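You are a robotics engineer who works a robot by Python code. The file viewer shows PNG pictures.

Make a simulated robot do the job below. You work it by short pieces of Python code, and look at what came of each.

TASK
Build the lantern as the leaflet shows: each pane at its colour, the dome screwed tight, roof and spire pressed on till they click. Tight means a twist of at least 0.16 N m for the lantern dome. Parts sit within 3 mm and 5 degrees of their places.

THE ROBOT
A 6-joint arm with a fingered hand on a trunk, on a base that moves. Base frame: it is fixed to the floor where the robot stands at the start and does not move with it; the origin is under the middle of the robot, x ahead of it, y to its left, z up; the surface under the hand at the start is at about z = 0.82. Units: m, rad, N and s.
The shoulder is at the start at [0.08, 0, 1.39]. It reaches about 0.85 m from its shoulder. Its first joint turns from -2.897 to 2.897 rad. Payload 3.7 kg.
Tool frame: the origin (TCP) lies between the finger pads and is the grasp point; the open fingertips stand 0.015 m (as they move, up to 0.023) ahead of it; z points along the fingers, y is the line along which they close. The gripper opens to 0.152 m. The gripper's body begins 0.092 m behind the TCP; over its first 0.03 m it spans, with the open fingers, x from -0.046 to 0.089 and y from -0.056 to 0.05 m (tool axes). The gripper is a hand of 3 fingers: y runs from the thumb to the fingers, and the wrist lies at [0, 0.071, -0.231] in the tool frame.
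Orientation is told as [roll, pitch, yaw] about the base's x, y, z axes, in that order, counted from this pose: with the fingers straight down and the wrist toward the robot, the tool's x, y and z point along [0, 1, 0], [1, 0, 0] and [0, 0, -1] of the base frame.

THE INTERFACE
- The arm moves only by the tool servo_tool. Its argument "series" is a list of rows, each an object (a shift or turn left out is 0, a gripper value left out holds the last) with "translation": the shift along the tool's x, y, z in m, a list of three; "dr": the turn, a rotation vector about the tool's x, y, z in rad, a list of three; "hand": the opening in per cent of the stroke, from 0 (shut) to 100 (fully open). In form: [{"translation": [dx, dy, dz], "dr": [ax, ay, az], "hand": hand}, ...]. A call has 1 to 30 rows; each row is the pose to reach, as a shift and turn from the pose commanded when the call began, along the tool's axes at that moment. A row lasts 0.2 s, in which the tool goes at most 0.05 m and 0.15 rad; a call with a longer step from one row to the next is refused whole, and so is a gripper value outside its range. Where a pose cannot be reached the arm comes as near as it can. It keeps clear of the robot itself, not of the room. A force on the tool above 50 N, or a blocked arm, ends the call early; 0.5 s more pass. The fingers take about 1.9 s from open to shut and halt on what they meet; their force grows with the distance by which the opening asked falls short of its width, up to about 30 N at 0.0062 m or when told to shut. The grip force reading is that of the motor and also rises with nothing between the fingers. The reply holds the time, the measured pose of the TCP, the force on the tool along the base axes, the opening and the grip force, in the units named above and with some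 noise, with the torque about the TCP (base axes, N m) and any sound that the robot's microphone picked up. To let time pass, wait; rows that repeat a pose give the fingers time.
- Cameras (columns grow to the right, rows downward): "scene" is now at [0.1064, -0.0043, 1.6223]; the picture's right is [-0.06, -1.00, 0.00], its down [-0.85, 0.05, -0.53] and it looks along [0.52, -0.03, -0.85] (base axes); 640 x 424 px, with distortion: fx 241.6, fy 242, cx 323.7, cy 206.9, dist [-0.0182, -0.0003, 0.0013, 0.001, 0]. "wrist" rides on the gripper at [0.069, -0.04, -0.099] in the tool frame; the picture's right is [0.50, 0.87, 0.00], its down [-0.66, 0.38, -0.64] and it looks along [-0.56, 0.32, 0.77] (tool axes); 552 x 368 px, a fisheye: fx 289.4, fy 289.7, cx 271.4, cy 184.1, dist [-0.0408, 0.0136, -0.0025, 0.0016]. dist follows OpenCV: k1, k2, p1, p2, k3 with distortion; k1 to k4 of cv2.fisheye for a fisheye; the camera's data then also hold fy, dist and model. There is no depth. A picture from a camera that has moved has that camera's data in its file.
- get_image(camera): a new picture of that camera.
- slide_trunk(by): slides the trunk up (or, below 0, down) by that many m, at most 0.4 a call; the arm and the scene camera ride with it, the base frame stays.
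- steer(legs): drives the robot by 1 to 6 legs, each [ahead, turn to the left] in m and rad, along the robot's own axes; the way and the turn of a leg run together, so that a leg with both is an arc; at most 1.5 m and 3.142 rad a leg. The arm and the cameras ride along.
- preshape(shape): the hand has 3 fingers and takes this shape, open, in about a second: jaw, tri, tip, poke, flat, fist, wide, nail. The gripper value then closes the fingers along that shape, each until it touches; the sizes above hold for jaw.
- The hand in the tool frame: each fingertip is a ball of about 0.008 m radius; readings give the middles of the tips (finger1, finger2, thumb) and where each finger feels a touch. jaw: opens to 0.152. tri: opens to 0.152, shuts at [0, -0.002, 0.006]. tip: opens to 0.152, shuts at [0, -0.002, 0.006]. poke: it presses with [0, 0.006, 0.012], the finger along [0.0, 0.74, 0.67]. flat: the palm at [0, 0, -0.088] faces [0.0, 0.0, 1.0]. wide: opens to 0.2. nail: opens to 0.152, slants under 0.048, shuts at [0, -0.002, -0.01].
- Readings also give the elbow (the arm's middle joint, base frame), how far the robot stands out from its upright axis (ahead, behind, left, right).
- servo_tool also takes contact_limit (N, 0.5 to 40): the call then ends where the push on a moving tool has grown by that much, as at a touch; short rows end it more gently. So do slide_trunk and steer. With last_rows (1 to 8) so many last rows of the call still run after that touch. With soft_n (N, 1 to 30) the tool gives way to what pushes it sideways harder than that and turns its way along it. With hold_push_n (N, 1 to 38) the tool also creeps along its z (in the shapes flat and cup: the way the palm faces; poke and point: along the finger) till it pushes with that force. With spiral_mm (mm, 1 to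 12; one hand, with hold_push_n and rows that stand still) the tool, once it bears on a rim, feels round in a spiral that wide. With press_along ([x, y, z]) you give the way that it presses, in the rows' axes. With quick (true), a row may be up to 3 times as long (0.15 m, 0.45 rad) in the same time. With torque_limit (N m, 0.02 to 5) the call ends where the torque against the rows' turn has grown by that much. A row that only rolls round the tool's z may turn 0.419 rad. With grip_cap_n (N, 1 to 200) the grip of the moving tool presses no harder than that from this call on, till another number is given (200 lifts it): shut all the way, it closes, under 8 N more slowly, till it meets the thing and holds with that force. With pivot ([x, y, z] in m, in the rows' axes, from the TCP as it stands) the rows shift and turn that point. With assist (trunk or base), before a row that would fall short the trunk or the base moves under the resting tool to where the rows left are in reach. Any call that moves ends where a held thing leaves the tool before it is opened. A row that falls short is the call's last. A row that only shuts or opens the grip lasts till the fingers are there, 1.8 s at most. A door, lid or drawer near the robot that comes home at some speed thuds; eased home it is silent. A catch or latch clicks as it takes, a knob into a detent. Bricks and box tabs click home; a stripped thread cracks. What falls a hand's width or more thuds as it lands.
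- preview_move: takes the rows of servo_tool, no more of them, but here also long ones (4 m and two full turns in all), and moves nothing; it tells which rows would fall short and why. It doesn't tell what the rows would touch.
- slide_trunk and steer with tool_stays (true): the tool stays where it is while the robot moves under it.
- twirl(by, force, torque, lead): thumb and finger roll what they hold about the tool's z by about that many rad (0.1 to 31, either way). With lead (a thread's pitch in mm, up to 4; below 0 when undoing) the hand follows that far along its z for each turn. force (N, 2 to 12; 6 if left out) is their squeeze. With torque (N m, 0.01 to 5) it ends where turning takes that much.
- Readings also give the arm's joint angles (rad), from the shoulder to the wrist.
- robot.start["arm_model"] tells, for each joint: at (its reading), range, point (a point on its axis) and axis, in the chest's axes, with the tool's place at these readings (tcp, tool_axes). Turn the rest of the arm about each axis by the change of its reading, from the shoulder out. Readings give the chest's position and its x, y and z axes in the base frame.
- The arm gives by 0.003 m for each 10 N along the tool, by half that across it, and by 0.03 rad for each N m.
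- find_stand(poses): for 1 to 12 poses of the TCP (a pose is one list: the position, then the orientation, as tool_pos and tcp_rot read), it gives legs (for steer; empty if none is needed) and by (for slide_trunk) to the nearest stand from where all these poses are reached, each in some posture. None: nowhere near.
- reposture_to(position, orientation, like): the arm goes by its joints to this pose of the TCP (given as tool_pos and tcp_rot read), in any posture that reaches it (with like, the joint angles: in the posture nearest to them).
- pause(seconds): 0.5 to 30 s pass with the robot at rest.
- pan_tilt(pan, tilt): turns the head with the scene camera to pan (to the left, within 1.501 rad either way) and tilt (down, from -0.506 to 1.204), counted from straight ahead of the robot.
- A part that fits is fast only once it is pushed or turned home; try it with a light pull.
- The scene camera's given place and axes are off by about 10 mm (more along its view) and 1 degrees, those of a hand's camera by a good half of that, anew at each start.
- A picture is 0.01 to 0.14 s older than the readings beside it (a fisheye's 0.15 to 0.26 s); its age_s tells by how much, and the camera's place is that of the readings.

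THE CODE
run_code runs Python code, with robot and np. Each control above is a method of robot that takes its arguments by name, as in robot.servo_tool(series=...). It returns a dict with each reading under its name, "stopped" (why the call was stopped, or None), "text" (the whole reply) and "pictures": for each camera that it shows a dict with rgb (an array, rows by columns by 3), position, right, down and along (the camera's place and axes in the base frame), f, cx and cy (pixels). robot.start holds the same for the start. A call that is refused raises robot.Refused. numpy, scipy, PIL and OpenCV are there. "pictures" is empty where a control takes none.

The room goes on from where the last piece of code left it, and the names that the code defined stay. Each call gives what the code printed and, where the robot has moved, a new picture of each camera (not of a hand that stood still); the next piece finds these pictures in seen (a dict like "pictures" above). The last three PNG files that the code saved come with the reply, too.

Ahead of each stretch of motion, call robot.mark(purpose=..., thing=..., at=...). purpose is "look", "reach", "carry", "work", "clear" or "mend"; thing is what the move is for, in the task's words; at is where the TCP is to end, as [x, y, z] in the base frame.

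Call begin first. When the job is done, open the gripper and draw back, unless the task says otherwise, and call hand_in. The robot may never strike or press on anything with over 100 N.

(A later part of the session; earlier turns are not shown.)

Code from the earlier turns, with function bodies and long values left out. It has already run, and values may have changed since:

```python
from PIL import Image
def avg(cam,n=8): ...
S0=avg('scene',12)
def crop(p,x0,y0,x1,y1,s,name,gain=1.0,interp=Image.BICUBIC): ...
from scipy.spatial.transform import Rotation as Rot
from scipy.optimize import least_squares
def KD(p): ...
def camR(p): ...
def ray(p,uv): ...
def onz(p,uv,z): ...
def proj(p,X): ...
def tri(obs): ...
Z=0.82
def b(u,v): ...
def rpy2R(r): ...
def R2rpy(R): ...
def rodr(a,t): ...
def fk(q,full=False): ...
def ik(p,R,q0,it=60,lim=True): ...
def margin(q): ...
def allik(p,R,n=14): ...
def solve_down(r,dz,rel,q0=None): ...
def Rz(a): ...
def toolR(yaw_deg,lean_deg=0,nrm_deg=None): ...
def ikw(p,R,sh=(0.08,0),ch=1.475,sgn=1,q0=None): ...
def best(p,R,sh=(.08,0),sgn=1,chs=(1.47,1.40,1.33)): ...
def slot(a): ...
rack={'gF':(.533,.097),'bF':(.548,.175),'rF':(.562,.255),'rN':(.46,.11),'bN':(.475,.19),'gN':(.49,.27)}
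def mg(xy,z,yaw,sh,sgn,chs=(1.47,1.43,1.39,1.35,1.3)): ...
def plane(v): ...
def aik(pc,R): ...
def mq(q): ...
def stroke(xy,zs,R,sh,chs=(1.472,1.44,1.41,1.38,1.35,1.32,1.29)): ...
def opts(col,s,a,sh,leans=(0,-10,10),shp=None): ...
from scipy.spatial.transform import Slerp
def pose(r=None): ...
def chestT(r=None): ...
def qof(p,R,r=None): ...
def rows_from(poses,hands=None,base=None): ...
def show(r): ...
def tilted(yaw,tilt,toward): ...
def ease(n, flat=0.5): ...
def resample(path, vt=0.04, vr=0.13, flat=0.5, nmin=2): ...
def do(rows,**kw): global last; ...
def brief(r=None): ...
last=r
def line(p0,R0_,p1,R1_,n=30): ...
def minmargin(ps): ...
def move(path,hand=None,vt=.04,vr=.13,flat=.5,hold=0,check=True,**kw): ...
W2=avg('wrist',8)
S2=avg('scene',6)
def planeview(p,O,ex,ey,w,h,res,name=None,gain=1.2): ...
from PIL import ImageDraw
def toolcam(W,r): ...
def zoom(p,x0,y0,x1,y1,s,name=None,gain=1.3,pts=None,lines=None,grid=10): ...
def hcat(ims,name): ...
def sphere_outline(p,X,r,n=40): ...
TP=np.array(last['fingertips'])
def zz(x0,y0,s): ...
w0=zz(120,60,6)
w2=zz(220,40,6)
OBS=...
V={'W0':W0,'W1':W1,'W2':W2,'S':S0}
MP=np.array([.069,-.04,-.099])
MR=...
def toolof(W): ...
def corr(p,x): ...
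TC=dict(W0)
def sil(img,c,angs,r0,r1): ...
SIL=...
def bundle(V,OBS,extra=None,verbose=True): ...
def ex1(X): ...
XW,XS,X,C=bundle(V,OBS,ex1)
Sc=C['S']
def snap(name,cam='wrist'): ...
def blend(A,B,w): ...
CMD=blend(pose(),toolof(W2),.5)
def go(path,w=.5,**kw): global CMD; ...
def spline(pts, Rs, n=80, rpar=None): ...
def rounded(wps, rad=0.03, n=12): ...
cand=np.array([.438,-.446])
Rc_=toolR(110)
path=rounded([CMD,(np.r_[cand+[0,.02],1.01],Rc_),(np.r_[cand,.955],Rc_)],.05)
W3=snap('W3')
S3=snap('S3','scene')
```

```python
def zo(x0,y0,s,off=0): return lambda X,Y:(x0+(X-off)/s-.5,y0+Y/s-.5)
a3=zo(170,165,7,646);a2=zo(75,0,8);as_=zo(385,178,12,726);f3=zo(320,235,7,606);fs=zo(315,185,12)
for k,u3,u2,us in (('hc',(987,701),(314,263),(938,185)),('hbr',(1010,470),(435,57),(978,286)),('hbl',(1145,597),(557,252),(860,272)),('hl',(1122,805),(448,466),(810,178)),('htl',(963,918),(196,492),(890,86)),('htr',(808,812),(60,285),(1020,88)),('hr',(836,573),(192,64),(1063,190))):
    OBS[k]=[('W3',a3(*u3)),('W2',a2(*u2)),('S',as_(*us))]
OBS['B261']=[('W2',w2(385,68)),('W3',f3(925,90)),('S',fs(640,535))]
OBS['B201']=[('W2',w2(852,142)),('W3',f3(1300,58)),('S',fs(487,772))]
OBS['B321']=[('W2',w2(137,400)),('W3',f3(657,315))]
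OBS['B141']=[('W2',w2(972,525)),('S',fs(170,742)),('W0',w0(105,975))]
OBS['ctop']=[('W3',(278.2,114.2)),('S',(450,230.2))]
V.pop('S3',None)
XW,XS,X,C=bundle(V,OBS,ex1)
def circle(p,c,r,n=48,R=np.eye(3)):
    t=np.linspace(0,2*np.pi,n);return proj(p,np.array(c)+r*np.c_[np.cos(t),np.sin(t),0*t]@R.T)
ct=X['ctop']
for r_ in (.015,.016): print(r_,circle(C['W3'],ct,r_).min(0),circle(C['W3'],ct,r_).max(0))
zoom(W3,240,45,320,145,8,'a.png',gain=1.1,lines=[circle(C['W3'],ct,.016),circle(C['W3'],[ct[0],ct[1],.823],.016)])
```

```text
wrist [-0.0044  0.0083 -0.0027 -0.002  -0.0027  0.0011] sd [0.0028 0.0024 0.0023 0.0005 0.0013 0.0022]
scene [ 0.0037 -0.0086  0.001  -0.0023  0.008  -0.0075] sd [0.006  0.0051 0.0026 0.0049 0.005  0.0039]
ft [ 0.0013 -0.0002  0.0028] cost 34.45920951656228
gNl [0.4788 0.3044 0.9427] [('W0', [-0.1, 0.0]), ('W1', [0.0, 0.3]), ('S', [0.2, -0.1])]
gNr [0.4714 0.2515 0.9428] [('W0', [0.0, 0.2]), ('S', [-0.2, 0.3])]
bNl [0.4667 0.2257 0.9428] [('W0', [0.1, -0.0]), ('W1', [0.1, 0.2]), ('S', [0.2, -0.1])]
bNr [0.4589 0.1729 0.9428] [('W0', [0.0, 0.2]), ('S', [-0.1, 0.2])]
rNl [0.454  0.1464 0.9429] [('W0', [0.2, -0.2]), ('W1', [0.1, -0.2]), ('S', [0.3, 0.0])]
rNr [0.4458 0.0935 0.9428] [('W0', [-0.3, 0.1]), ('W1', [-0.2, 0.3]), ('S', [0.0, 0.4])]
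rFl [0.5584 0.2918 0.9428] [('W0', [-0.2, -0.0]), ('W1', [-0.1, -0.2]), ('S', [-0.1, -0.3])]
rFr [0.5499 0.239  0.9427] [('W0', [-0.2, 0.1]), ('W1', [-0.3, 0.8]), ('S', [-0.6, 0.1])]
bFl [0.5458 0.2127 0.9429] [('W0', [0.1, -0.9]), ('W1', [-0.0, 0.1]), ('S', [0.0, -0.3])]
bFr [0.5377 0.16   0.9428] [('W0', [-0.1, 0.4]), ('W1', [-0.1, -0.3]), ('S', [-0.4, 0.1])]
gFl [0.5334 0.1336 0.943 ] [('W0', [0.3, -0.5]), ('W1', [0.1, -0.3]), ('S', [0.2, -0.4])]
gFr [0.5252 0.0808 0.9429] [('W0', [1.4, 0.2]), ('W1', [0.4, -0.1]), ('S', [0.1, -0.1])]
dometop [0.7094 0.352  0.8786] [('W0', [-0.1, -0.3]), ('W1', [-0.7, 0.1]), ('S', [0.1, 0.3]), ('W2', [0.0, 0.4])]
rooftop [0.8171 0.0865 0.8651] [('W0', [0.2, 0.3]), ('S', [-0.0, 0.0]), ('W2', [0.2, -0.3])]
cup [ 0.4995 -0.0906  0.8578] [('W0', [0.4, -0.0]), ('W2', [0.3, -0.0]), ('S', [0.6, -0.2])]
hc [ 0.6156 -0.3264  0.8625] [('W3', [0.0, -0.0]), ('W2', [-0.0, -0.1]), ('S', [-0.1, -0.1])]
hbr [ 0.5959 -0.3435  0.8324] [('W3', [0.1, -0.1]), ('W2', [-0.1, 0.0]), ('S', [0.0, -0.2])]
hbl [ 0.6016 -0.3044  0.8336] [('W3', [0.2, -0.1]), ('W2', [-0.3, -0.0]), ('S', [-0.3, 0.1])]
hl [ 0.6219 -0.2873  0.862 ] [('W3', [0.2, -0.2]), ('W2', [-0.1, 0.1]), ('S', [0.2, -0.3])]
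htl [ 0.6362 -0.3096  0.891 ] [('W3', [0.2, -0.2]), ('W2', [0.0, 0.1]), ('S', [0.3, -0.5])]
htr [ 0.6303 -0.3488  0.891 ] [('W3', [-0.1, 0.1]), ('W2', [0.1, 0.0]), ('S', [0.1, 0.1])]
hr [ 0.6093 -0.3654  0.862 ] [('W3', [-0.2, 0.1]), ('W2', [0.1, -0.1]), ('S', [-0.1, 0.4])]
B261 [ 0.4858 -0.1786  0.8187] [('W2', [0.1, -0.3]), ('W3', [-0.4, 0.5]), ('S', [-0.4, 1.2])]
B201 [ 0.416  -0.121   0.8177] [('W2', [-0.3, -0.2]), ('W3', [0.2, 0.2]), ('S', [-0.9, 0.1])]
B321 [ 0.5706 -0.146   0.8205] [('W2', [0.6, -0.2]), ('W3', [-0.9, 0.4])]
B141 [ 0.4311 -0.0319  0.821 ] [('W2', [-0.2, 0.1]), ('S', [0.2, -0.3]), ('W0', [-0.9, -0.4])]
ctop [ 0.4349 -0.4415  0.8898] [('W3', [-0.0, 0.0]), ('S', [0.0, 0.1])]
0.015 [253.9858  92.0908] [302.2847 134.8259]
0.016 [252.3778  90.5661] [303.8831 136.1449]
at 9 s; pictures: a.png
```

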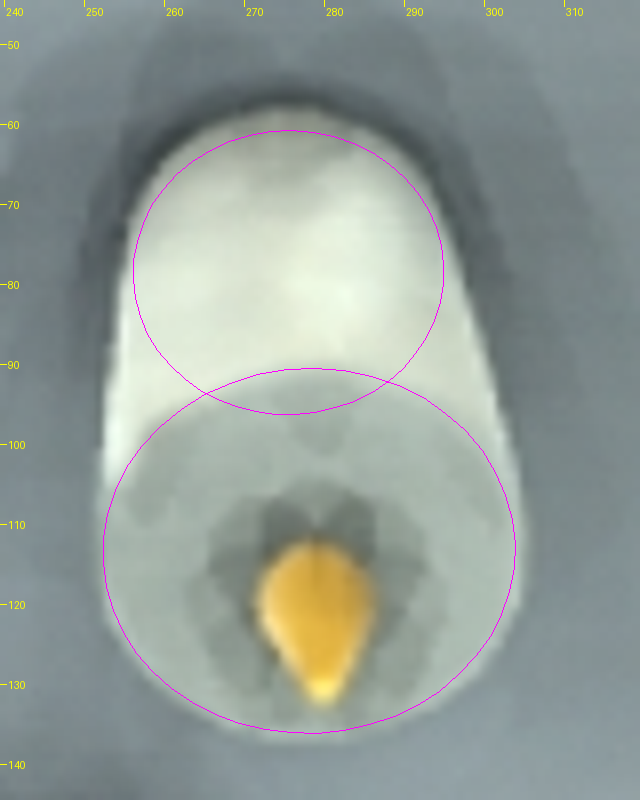

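```python
def u(a): return np.array([np.cos(np.radians(a)),np.sin(np.radians(a))])
PTOP={261:(355,575),201:(868,645),141:(962,995),81:(680,1192),21:(300,1135),321:(105,872)}
def f(x):
    cx,cy,yaw,Rb_,zb,rp,zp,zf=x;r=[]
    for a in (261,201,321,141):
        for v,uv in OBS['B%d'%a]: r.append(proj(C[v],np.r_[np.array([cx,cy])+Rb_*u(a+9+yaw),zb])[0]-uv)
    for a,uv in PTOP.items(): r.append((proj(C['W2'],np.r_[np.array([cx,cy])+rp*u(a+9+yaw),zp])[0]-w2(*uv))*.7)
    r.append(proj(C['W2'],[cx,cy,zf])[0]-w2(561,520));r.append(proj(C['S'],[cx,cy,zf])[0]-fs(352,470))
    return np.concatenate(r)
s=least_squares(f,[.5,-.09,-9,.09,.82,.06,.96,.85],x_scale=[.01,.01,10,.01,.01,.01,.01,.01]);print(s.x,np.abs(s.fun).max())
FC=s.x[:2];FY=s.x[2];ZP=s.x[6]
def topview(p,c,z,half,res,yaw=0,gain=1.5,grid=.01,lines=None):
    # up in the picture = direction yaw; right = yaw-90
    ey=-np.r_[u(yaw),0];ex=np.r_[u(yaw-90),0];O=np.r_[c[:2],z]-half*ex-half*ey
    im=Image.fromarray(planeview(p,O,ex,ey,2*half,2*half,res,gain=gain));d=ImageDraw.Draw(im)
    if grid:
        n=int(half/grid)
        for i in range(-n,n+1):
            for j in range(-n,n+1):
                x=(half+i*grid)/res;y=(half+j*grid)/res;d.ellipse([x-1,y-1,x+1,y+1],fill=(255,0,0) if i and j else (0,0,255))
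    if lines is not None:
        for L in lines:
            L=np.array(L)[:,:2]-O[:2];d.line([(q@ex[:2]/res,q@ey[:2]/res) for q in L],fill=(255,0,255))
    return im
topview(C['W2'],FC,ZP,.075,.000125,FY+60).save('a.png')
hcat([topview(C['W2'],FC,z,.03,.0001,FY+60,gain=2.2,grid=.005) for z in (s.x[7],s.x[7]+.012)],'b.png')
```

```text
[ 0.5006 -0.0894 -9.2242  0.0904  0.8197  0.064   0.9651  0.8497] 1.1394757022205226
at 9 s; pictures: a.png, b.png
```

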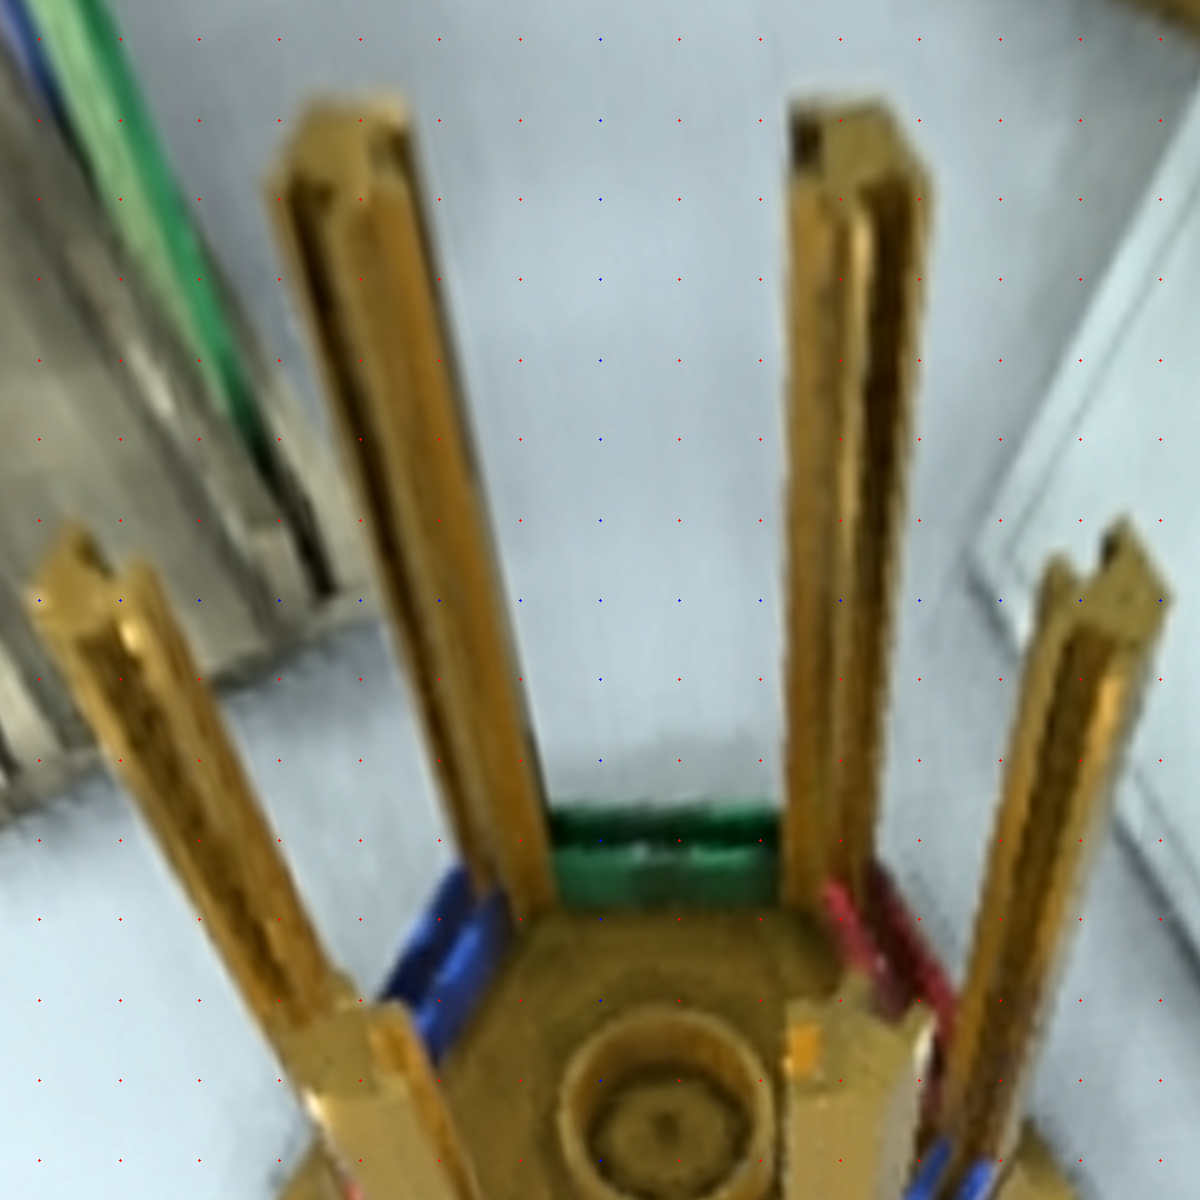

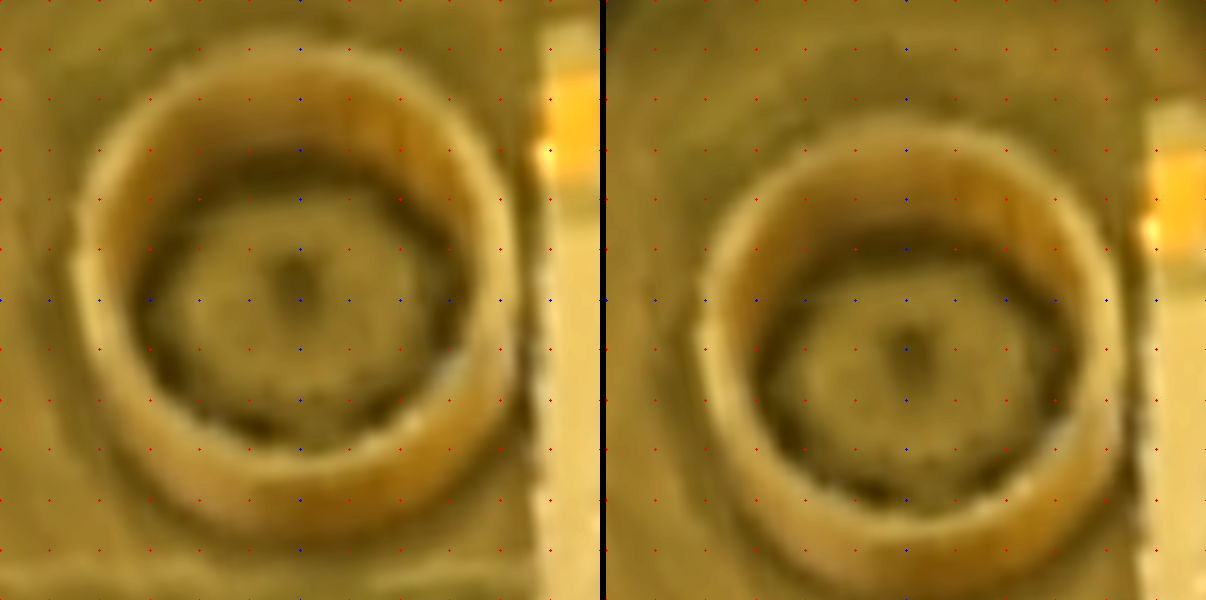

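```python
CMD=blend(CMD,toolof(W3),.4)
Rc_=toolR(FY+120)
robot.mark(purpose='reach',thing='candle',at=[.4345,-.442,.884])
path=rounded([CMD,(np.array([.4345,-.442,.925]),Rc_),(np.array([.4345,-.442,.884]),Rc_)],.015);print(minmargin(path))
go(path,vt=.02,hand=lambda s:50-17*s)
r=do([{'hand':0}],grip_cap_n=8);brief(r);print(r['text'])
W4=snap('W4');zoom(W4,130,40,420,300,4,'a.png',grid=20)
```

```text
{'q4': (np.float64(0.95), np.float64(1.16)), 'q6': np.float64(-1.2), 'q7': (np.float64(-2.76), np.float64(-2.7))}
t 10.2 stop None pos [ 0.4341 -0.4426  0.8825] rpy [ -0.17   0.   110.7 ] F [-0.3, -0.1, 1.0] T [0.01, -0.02, -0.01] w 0.0487 g 0.0 
  q [0.852, 0.658, 0.0, 0.939, -0.279, -0.949, -2.697] chest [0.0005, -0.0, 1.3882] {"joints allow a turn about the tool's z of": [0.698, -0.175]}
   err mm [-0.4 -0.6 -1.5] deg [ 0.06 -0.16 -0.08]
t 11.6 stop None pos [ 0.4341 -0.4425  0.8823] rpy [ -0.17   0.   110.7 ] F [-0.1, -0.5, -0.5] T [0.03, 0.0, 0.02] w 0.0295 g 8.0 
  q [0.852, 0.658, 0.0, 0.941, -0.279, -0.949, -2.697] chest [0.0006, -0.0, 1.3882] {'mean force': [0.03, 0.2, 0.28], 'touch': [[0.0142, 0.0089, 0.0061], [-0.0147, 0.0102, 0.006], [-0.0007, -0.0154, 0.0062]], "joints allow a turn about the tool's z of": [0.698, -0.175]}
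t: 11.6
tool_pos: [0.4341, -0.4425, 0.8823]
tcp_rot: [-0.003, 0.0, 1.932]
ft_force: [-0.1, -0.5, -0.5]
mean force: [0.03, 0.2, 0.28]
wrist_torque: [0.03, 0.0, 0.02]
gripper_width: 0.0295
grip_force: 8.0
shape: jaw
fingertips: [[0.0195, 0.0111, 0.0059], [-0.0197, 0.0112, 0.0064], [-0.0003, -0.0219, 0.0063]]
touch: [[0.0142, 0.0089, 0.0061], [-0.0147, 0.0102, 0.006], [-0.0007, -0.0154, 0.0062]]
joint angles: [0.852, 0.658, 0.0, 0.941, -0.279, -0.949, -2.697]
elbow: [0.2349, -0.1795, 1.1384]
joints allow a turn about the tool's z of: [0.698, -0.175]
trunk travel left (down, up): [-0.75, 0.09]
robot x, y, heading: [0.0016, -0.0003, 0.003]
stands out: [0.487, 0.268, 0.304, 0.529]
chest position: [0.0006, -0.0, 1.3882]
chest axes: [[1.0, 0.0, -0.0001], [0.0, 1.0, 0.0002], [0.0001, -0.0002, 1.0]]
head pan, tilt: [-0.059, 1.018]
at 12 s; pictures: scene, wrist, a.png
```

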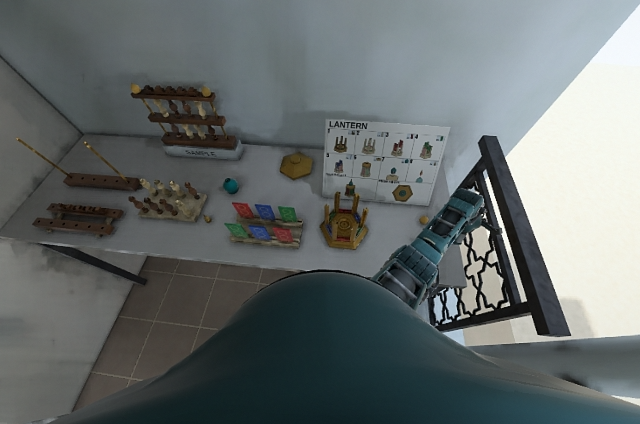

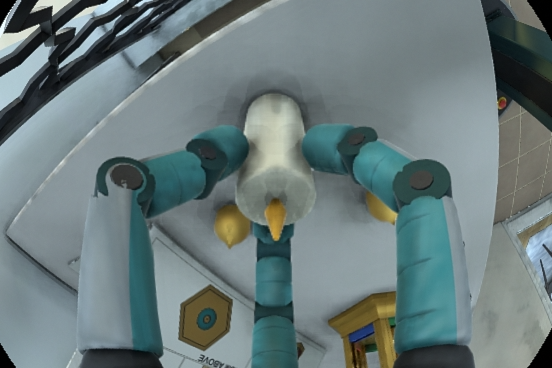

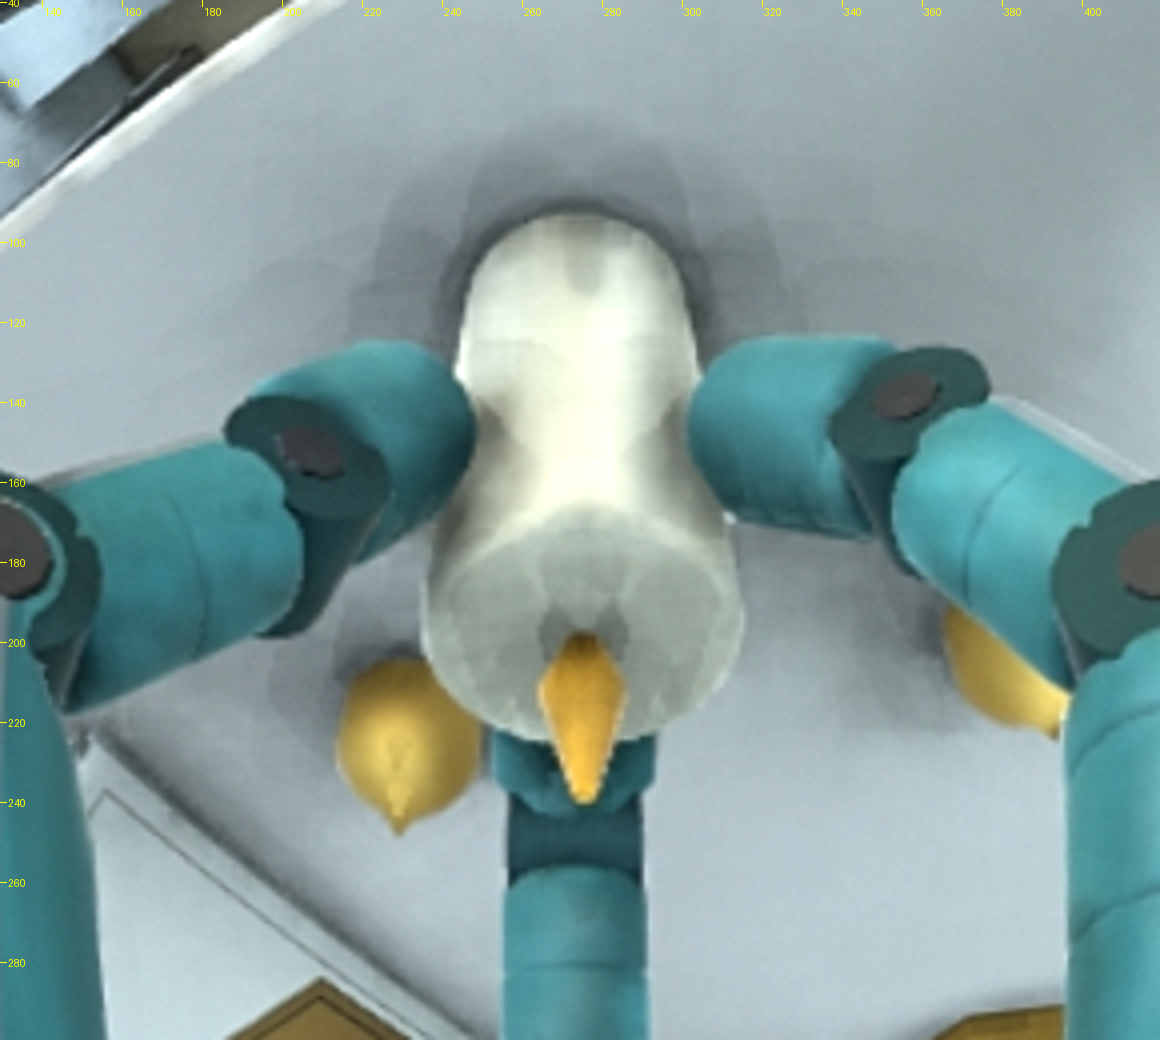

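```python
TP4=np.array(last['fingertips'])
robot.mark(purpose='carry',thing='candle',at=[FC[0],FC[1],.909])
r=robot.slide_trunk(by=.085);last=r;brief(r)
CMD=blend((CMD[0]+[0,0,.085],CMD[1]),pose(),.5)
path=rounded([CMD,(np.array([.46,-.33,1.055]),Rc_),(np.r_[FC,1.055],Rc_),(np.r_[FC,1.035],Rc_)],[.08,.02]);print(minmargin(path))
go(path,vt=.035)
print(last['fingertips'])
W5=snap('W5');zoom(W5,150,0,400,250,5,'a.png',grid=20)
```

```text
t 13.2 stop None pos [ 0.4346 -0.4433  0.968 ] rpy [ -0.17   0.   110.7 ] F [-0.2, -0.5, -0.1] T [0.0, -0.01, 0.01] w 0.0295 g 7.6 
  q [0.85, 0.661, 0.0, 0.937, -0.279, -0.949, -2.695] chest [-0.0001, -0.0002, 1.4746] {'touch': [[0.0143, 0.0088, 0.0061], [-0.0147, 0.0089, 0.0063], [-0.0012, -0.0153, 0.0059]]}
{'q4': (np.float64(0.93), np.float64(1.79)), 'q6': np.float64(-1.76), 'q7': (np.float64(-2.7), np.float64(-2.21))}
t 16.5 stop None pos [ 0.5001 -0.0875  1.0346] rpy [ -0.06   0.   110.7 ] F [0.6, -0.4, 0.3] T [0.03, 0.0, -0.02] w 0.0295 g 7.9 
  q [0.056, 0.354, 0.0, 1.735, -0.637, -1.723, -2.208] chest [-0.0002, -0.0002, 1.4746] {'touch': [[0.0151, 0.0091, 0.0054], [-0.0149, 0.0095, 0.0057], [-0.0009, -0.0156, 0.0056]], "joints allow a turn about the tool's z of": [0.524, -0.873]}
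   err mm [-0.5  1.9 -0.4] deg [ 0.02 -0.05 -0.08]
[[0.0195, 0.0111, 0.0059], [-0.0197, 0.0112, 0.0064], [-0.0003, -0.0219, 0.0063]]
at 17 s; pictures: scene, wrist, a.png
```

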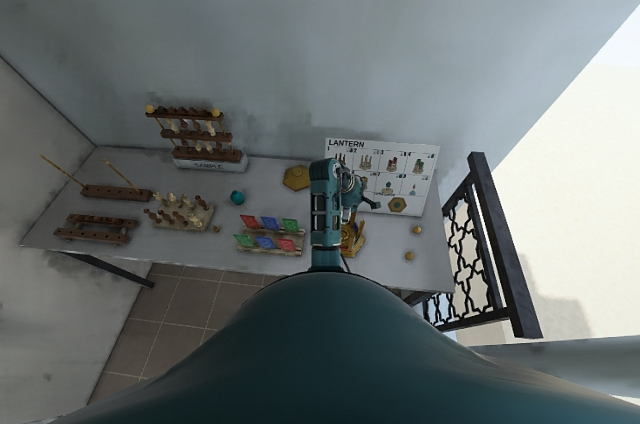

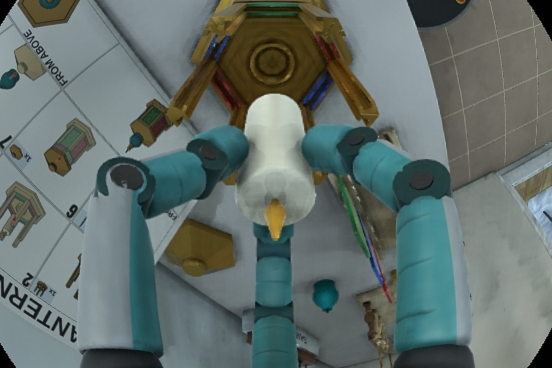

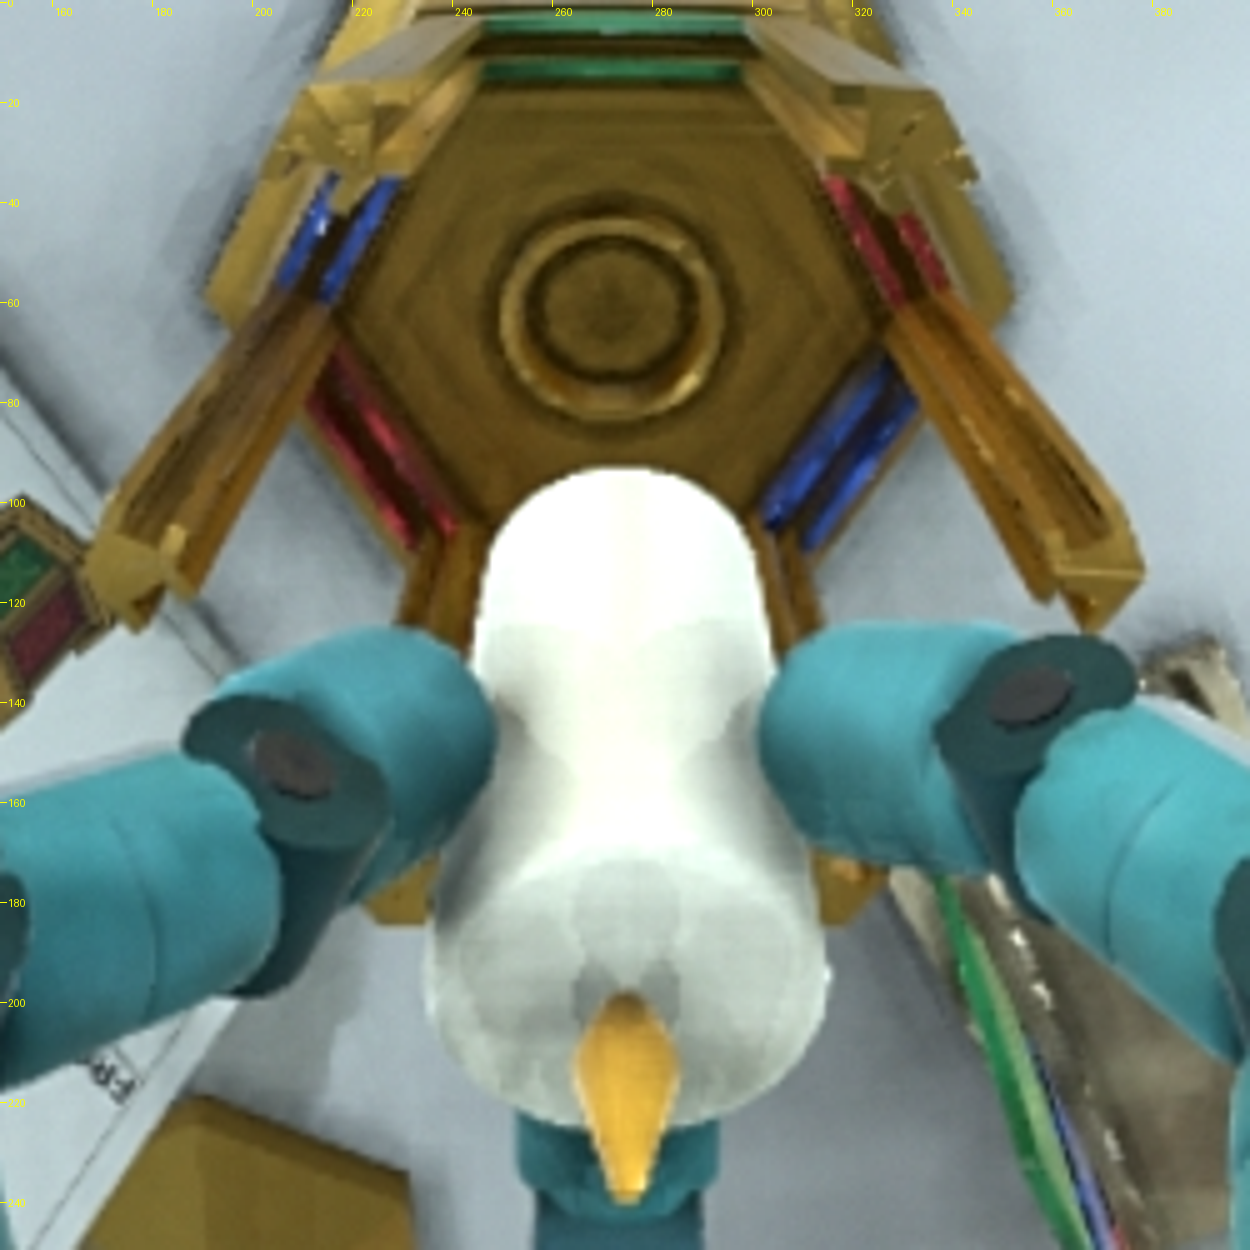

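```python
def post_outline(a,c,yaw,z,ap=.056,g=.0028,lip=.0025,hw=.028,e=.0235):
    # post at the corner between sides a-30 and a+30
    out=[]
    for s,side in ((1,a-30),(-1,a+30)):
        n=u(side+9+yaw);t=u(side+9+yaw+90)*s
        T=np.tan(np.pi/6)
        P=[((ap+g+lip),(ap+g+lip)*T),(ap+g+lip,e),(ap+g,e),(ap+g,hw),(ap-g,hw),(ap-g,e),(ap-g-lip,e),(ap-g-lip,(ap-g-lip)*T)]
        out.append(np.array([np.r_[c+n*p+t*q,z] for p,q in P]))
    return out
C['W5']=corr(W5,XW);C['W4']=corr(W4,XW)
L=[l for a in range(21,360,60) for l in post_outline(a,FC,FY,ZP)]
topview(C['W5'],FC,ZP,.075,.000125,FY+60,gain=1.6,grid=0,lines=L).save('a.png')
topview(C['W2'],FC,ZP,.075,.000125,FY+60,gain=1.6,grid=0,lines=L).save('b.png')
topview(C['W5'],FC,.857,.075,.000125,FY+60,gain=1.8,grid=.01).save('c.png')
```

```text
at 17 s; pictures: a.png, b.png, c.png
```

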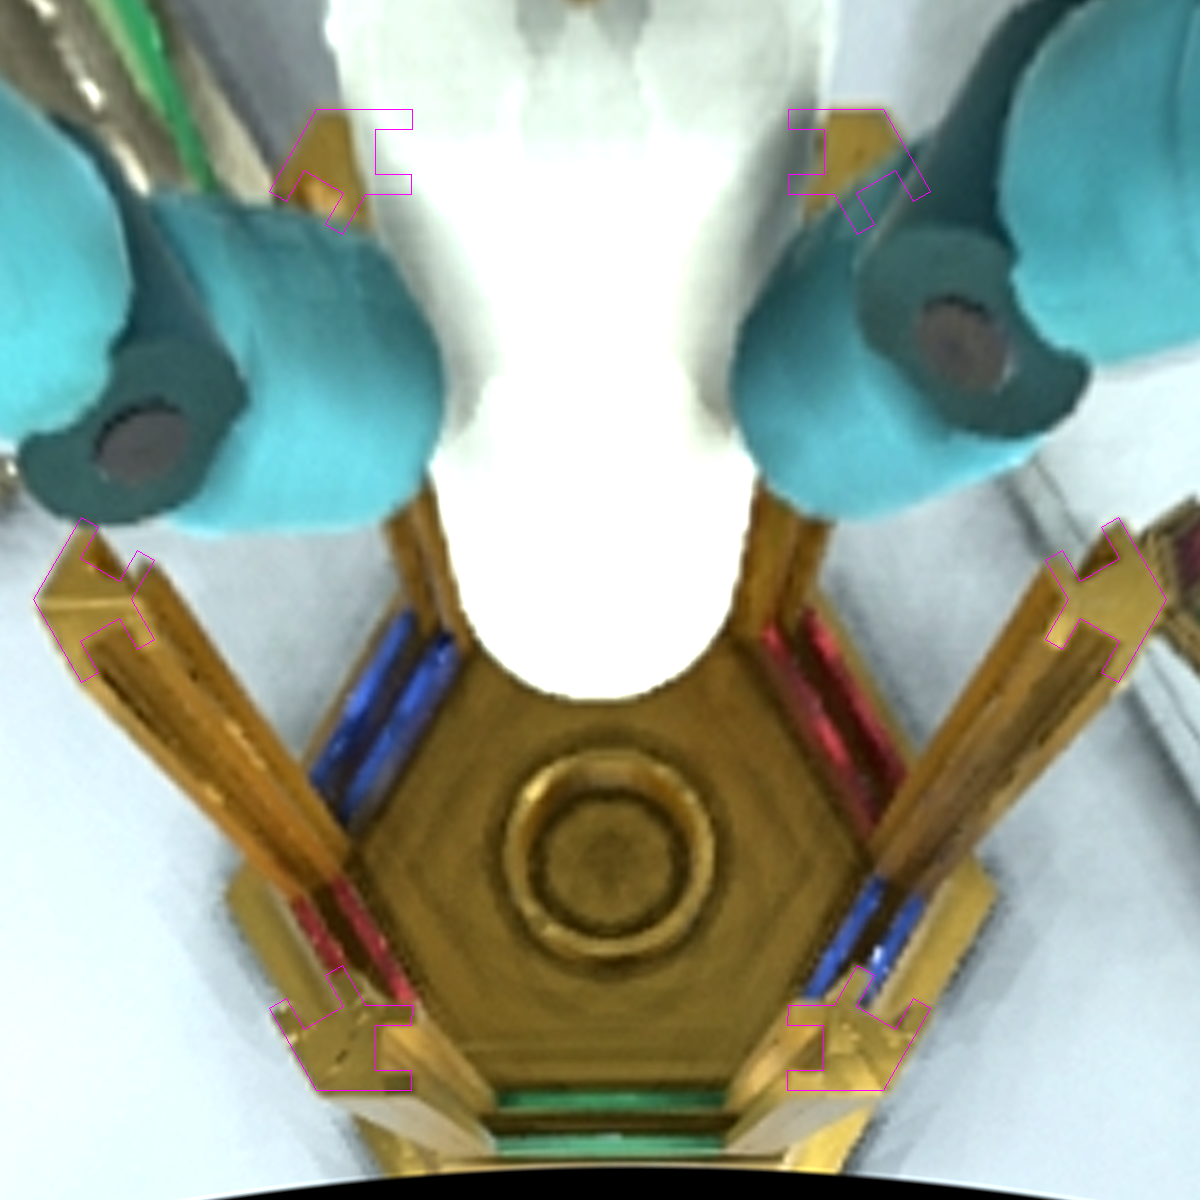

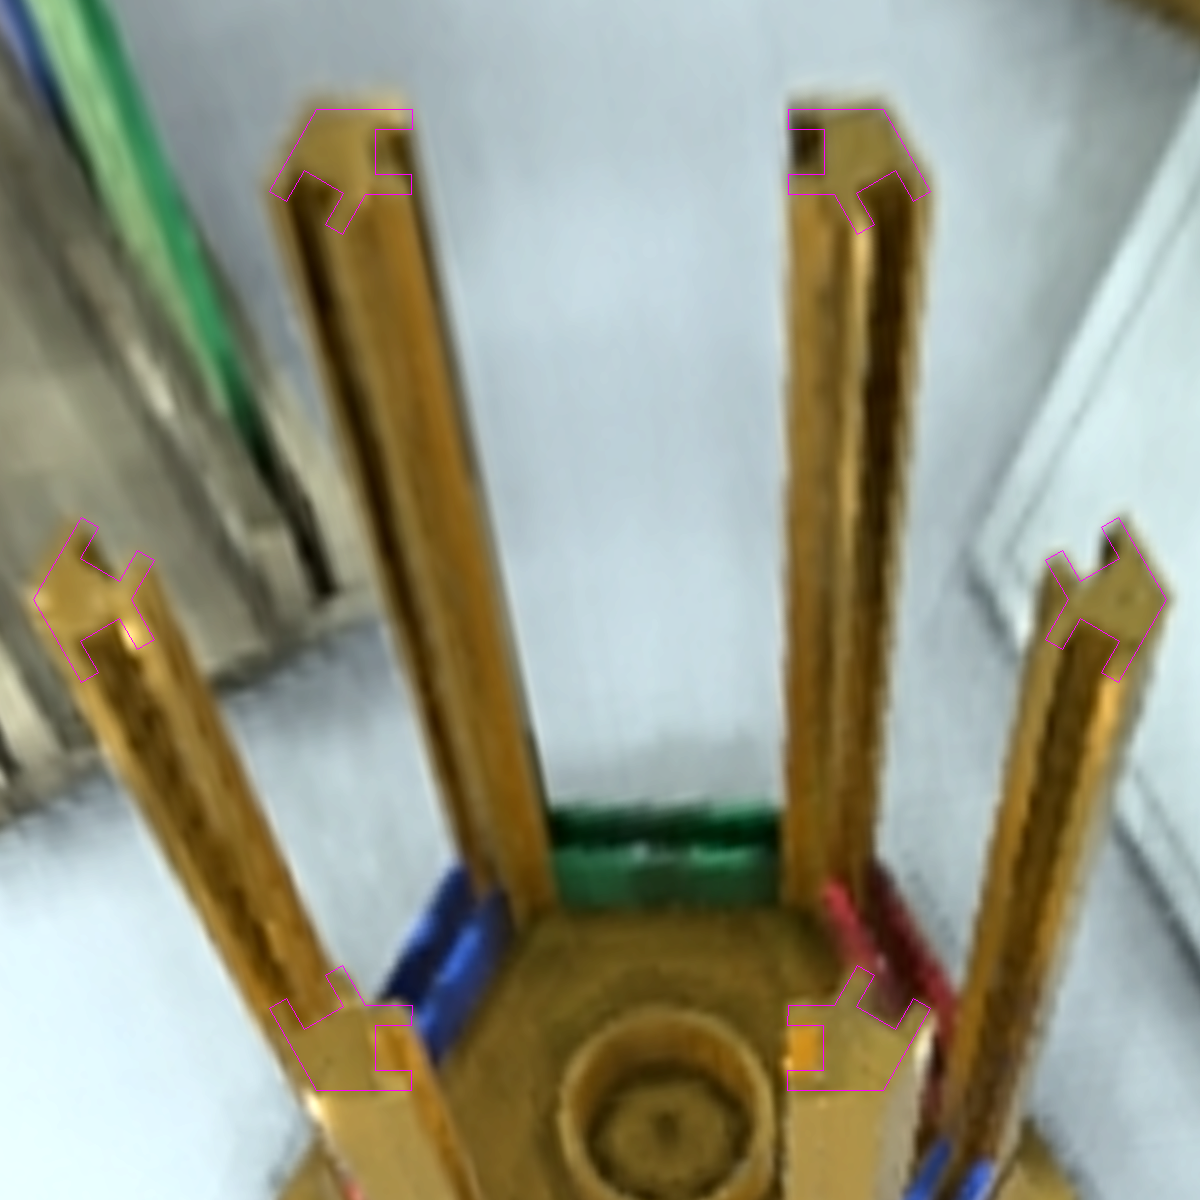

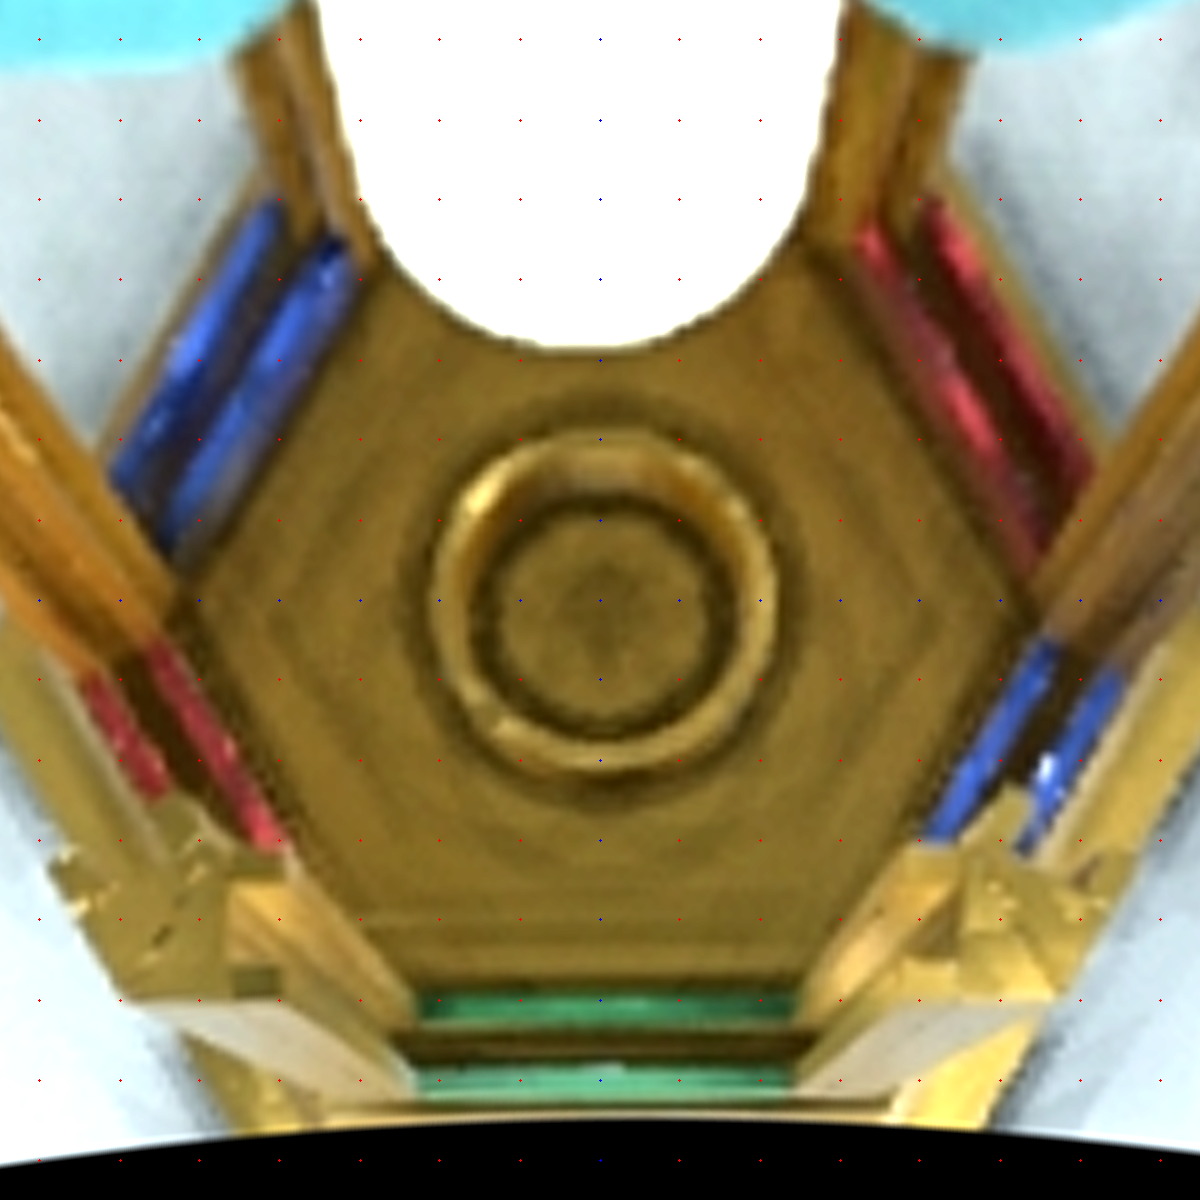

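```python
def tcam(W,xw=None):
    q=dict(W);q['position']=MP;q['right'],q['down'],q['along']=MR.T;return corr(q,XW if xw is None else xw)
t4=tcam(W4)
# silhouette points read from the W4 zoom
z4=zo(130,40,4)
top=np.array([z4(*q) for q in [(422,620),(744,620),(440,680),(728,678),(490,727),(675,727),(580,505),(500,525),(665,525)]])
bot=np.array([z4(*q) for q in [(580,212),(530,222),(630,222),(490,252),(668,255)]])
def f(x):
    cx,cy,r_,zt,bx,by=x
    a=onz(t4,top,zt);b_=onz(t4,bot,.0633)
    return np.r_[np.hypot(a[:,0]-cx,a[:,1]-cy)-r_,np.hypot(b_[:,0]-cx-bx,b_[:,1]-cy-by)-r_,(r_-.016)*3,bx*.3,by*.3]*1e3
s=least_squares(f,[0,0,.016,-.01,0,0],x_scale=.001);print(s.x,s.fun)
print(toolof(W5)[0],pose()[0],CMD[0])
```

```text
[ 0.0021 -0.0007  0.0161 -0.013  -0.0016  0.0014] [ 0.0366 -0.0863 -0.2245 -0.0604  0.2533  0.3753  0.4729  0.1994 -0.0598 -0.2422 -0.1396  0.0787  0.1337  0.054   0.2637 -0.4931  0.4152]
[ 0.5012 -0.0889  1.0347] [ 0.5001 -0.0875  1.0346] [ 0.5004 -0.0884  1.0348]
at 17 s; pictures: none, as the robot has not moved
```

```python
off=np.array([.0002,.0005,0])
tgt=np.r_[FC,0]-Rc_@off
path=rounded([CMD,(tgt+[0,0,1.0],Rc_),(tgt+[0,0,.929],Rc_)],.015)
go(path,vt=.018)
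W6=snap('W6');C['W6']=corr(W6,XW)
p6,R6=toolof(W6);print(p6)
zoom(W6,210,40,340,150,9,'a.png',gain=1.5,lines=[circle(C['W6'],np.r_[FC,.858],.0215),circle(C['W6'],np.r_[FC,.858],.0175),circle(C['W6'],p6+R6@[.0002,.0005,.0633],.016)])
```

```text
t 18.6 stop None pos [ 0.5015 -0.0898  0.9294] rpy [  0.06  -0.06 110.81] F [0.2, 0.6, -0.4] T [-0.02, 0.02, -0.01] w 0.0294 g 7.5 
  q [0.059, 0.295, 0.0, 1.415, -0.635, -1.417, -1.99] chest [-0.0002, 0.0001, 1.4746] {'touch': [[0.014, 0.0094, 0.006], [-0.0155, 0.0092, 0.0064], [-0.0005, -0.0166, 0.006]], "joints allow a turn about the tool's z of": [1.222, -0.873]}
   err mm [ 0.5 -0.   0.4] deg [0.03 0.07 0.03]
[ 0.5011 -0.0891  0.9289]
at 19 s; pictures: scene, wrist, a.png
```

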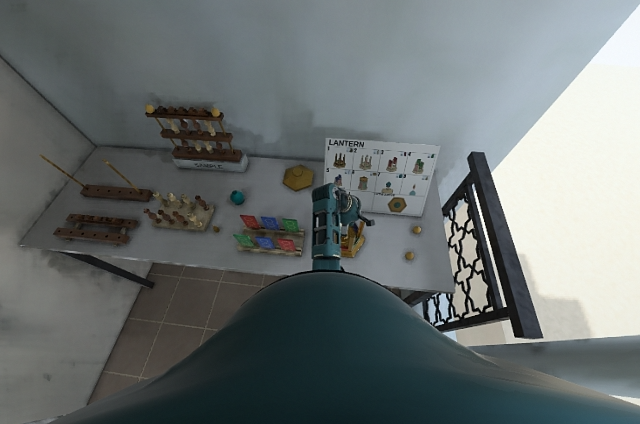

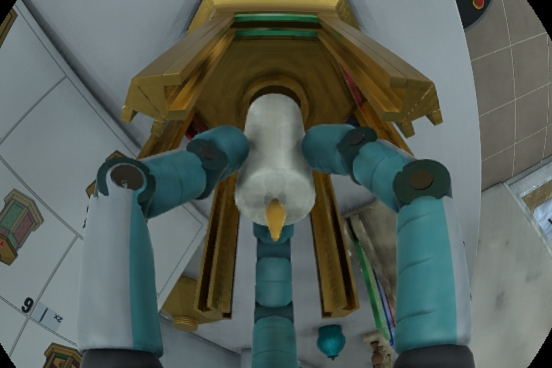

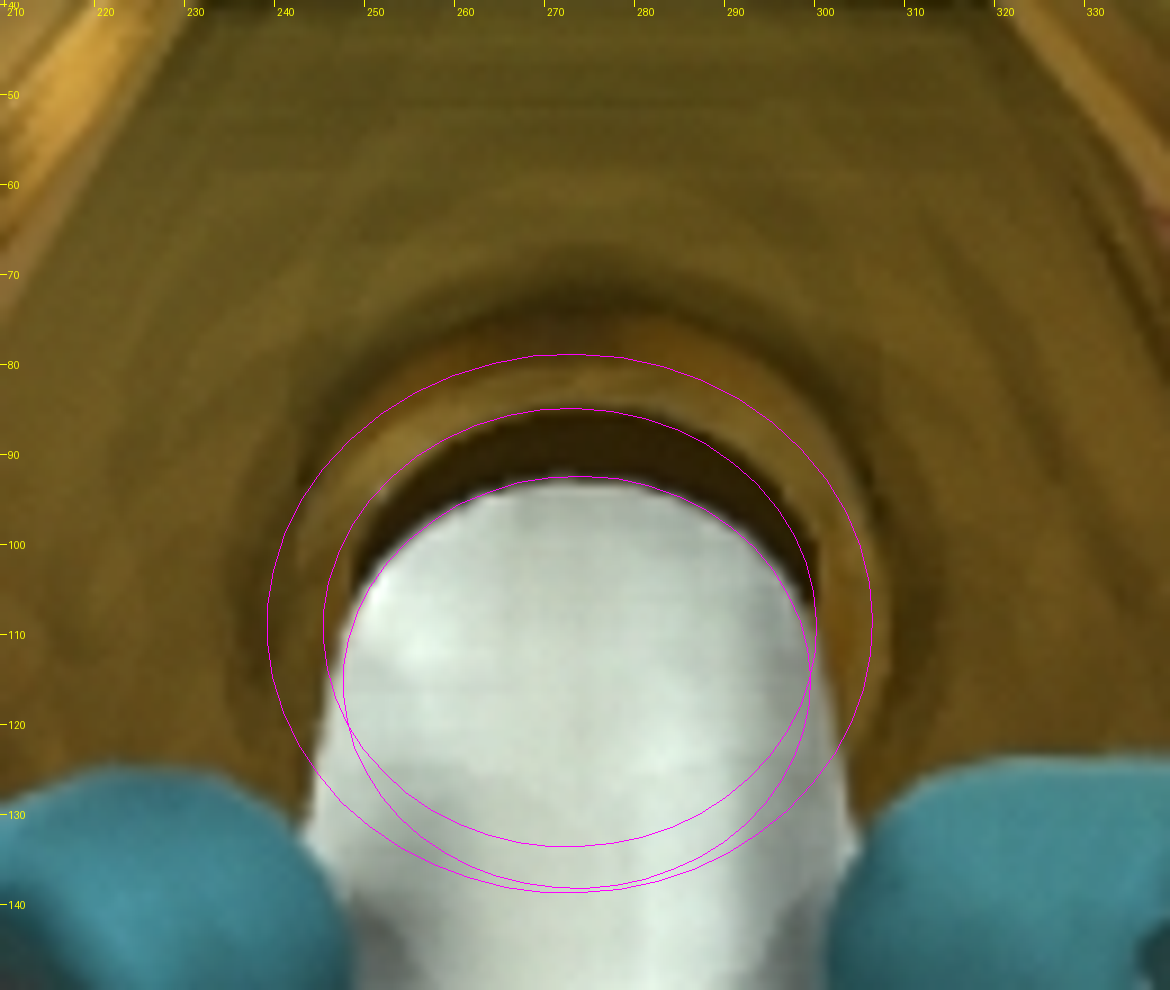

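```python
pA=CMD[0]+np.r_[.0005*u(141),-.004];pB=np.r_[pA[:2],.901]
path=line(*CMD,pA,CMD[1],5)+line(pA,CMD[1],pB,CMD[1])[1:]
go(path,vt=.003,flat=1,contact_limit=4)
print(last['text'])
W7=snap('W7');zoom(W7,210,40,340,150,9,'a.png',gain=1.5)
```

```text
t 19.9 stop stopped in row 4: the force on the tool changed by as much as was asked; the commanded pose now lies on the row's line, as far along as the tool got pos [ 0.5011 -0.0892  0.9236] rpy [  0.    -0.06 110.81] F [-1.3, -0.5, 0.6] T [-0.01, -0.01, 0.03] w 0.0294 g 8.1 
  q [0.058, 0.295, 0.0, 1.395, -0.637, -1.401, -1.974] chest [-0.0002, 0.0001, 1.4745] {'touch': [[0.0142, 0.0093, 0.0056], [-0.0145, 0.0086, 0.007], [-0.0009, -0.0163, 0.0056]], "joints allow a turn about the tool's z of": [1.396, -0.873], 'stopped in row 4': "the force on the tool changed by as much as was asked; the commanded pose now lies on the row's line, as far along as the tool got"}
t: 19.9
tool_pos: [0.5011, -0.0892, 0.9236]
tcp_rot: [0.0, -0.001, 1.934]
ft_force: [-1.3, -0.5, 0.6]
wrist_torque: [-0.01, -0.01, 0.03]
gripper_width: 0.0294
grip_force: 8.1
shape: jaw
fingertips: [[0.0195, 0.0111, 0.0059], [-0.0197, 0.0112, 0.0064], [-0.0003, -0.0219, 0.0063]]
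touch: [[0.0142, 0.0093, 0.0056], [-0.0145, 0.0086, 0.007], [-0.0009, -0.0163, 0.0056]]
joint angles: [0.058, 0.295, 0.0, 1.395, -0.637, -1.401, -1.974]
elbow: [0.2138, -0.0082, 1.1578]
joints allow a turn about the tool's z of: [1.396, -0.873]
trunk travel left (down, up): [-0.835, 0.005]
robot x, y, heading: [0.0016, -0.0003, 0.003]
stands out: [0.554, 0.268, 0.304, 0.304]
chest position: [-0.0002, 0.0001, 1.4745]
chest axes: [[1.0, 0.0, 0.0], [0.0, 1.0, 0.0], [0.0, 0.0, 1.0]]
head pan, tilt: [-0.059, 1.018]
stopped in row 4: the force on the tool changed by as much as was asked; the commanded pose now lies on the row's line, as far along as the tool got
at 20 s; pictures: scene, wrist, a.png
```

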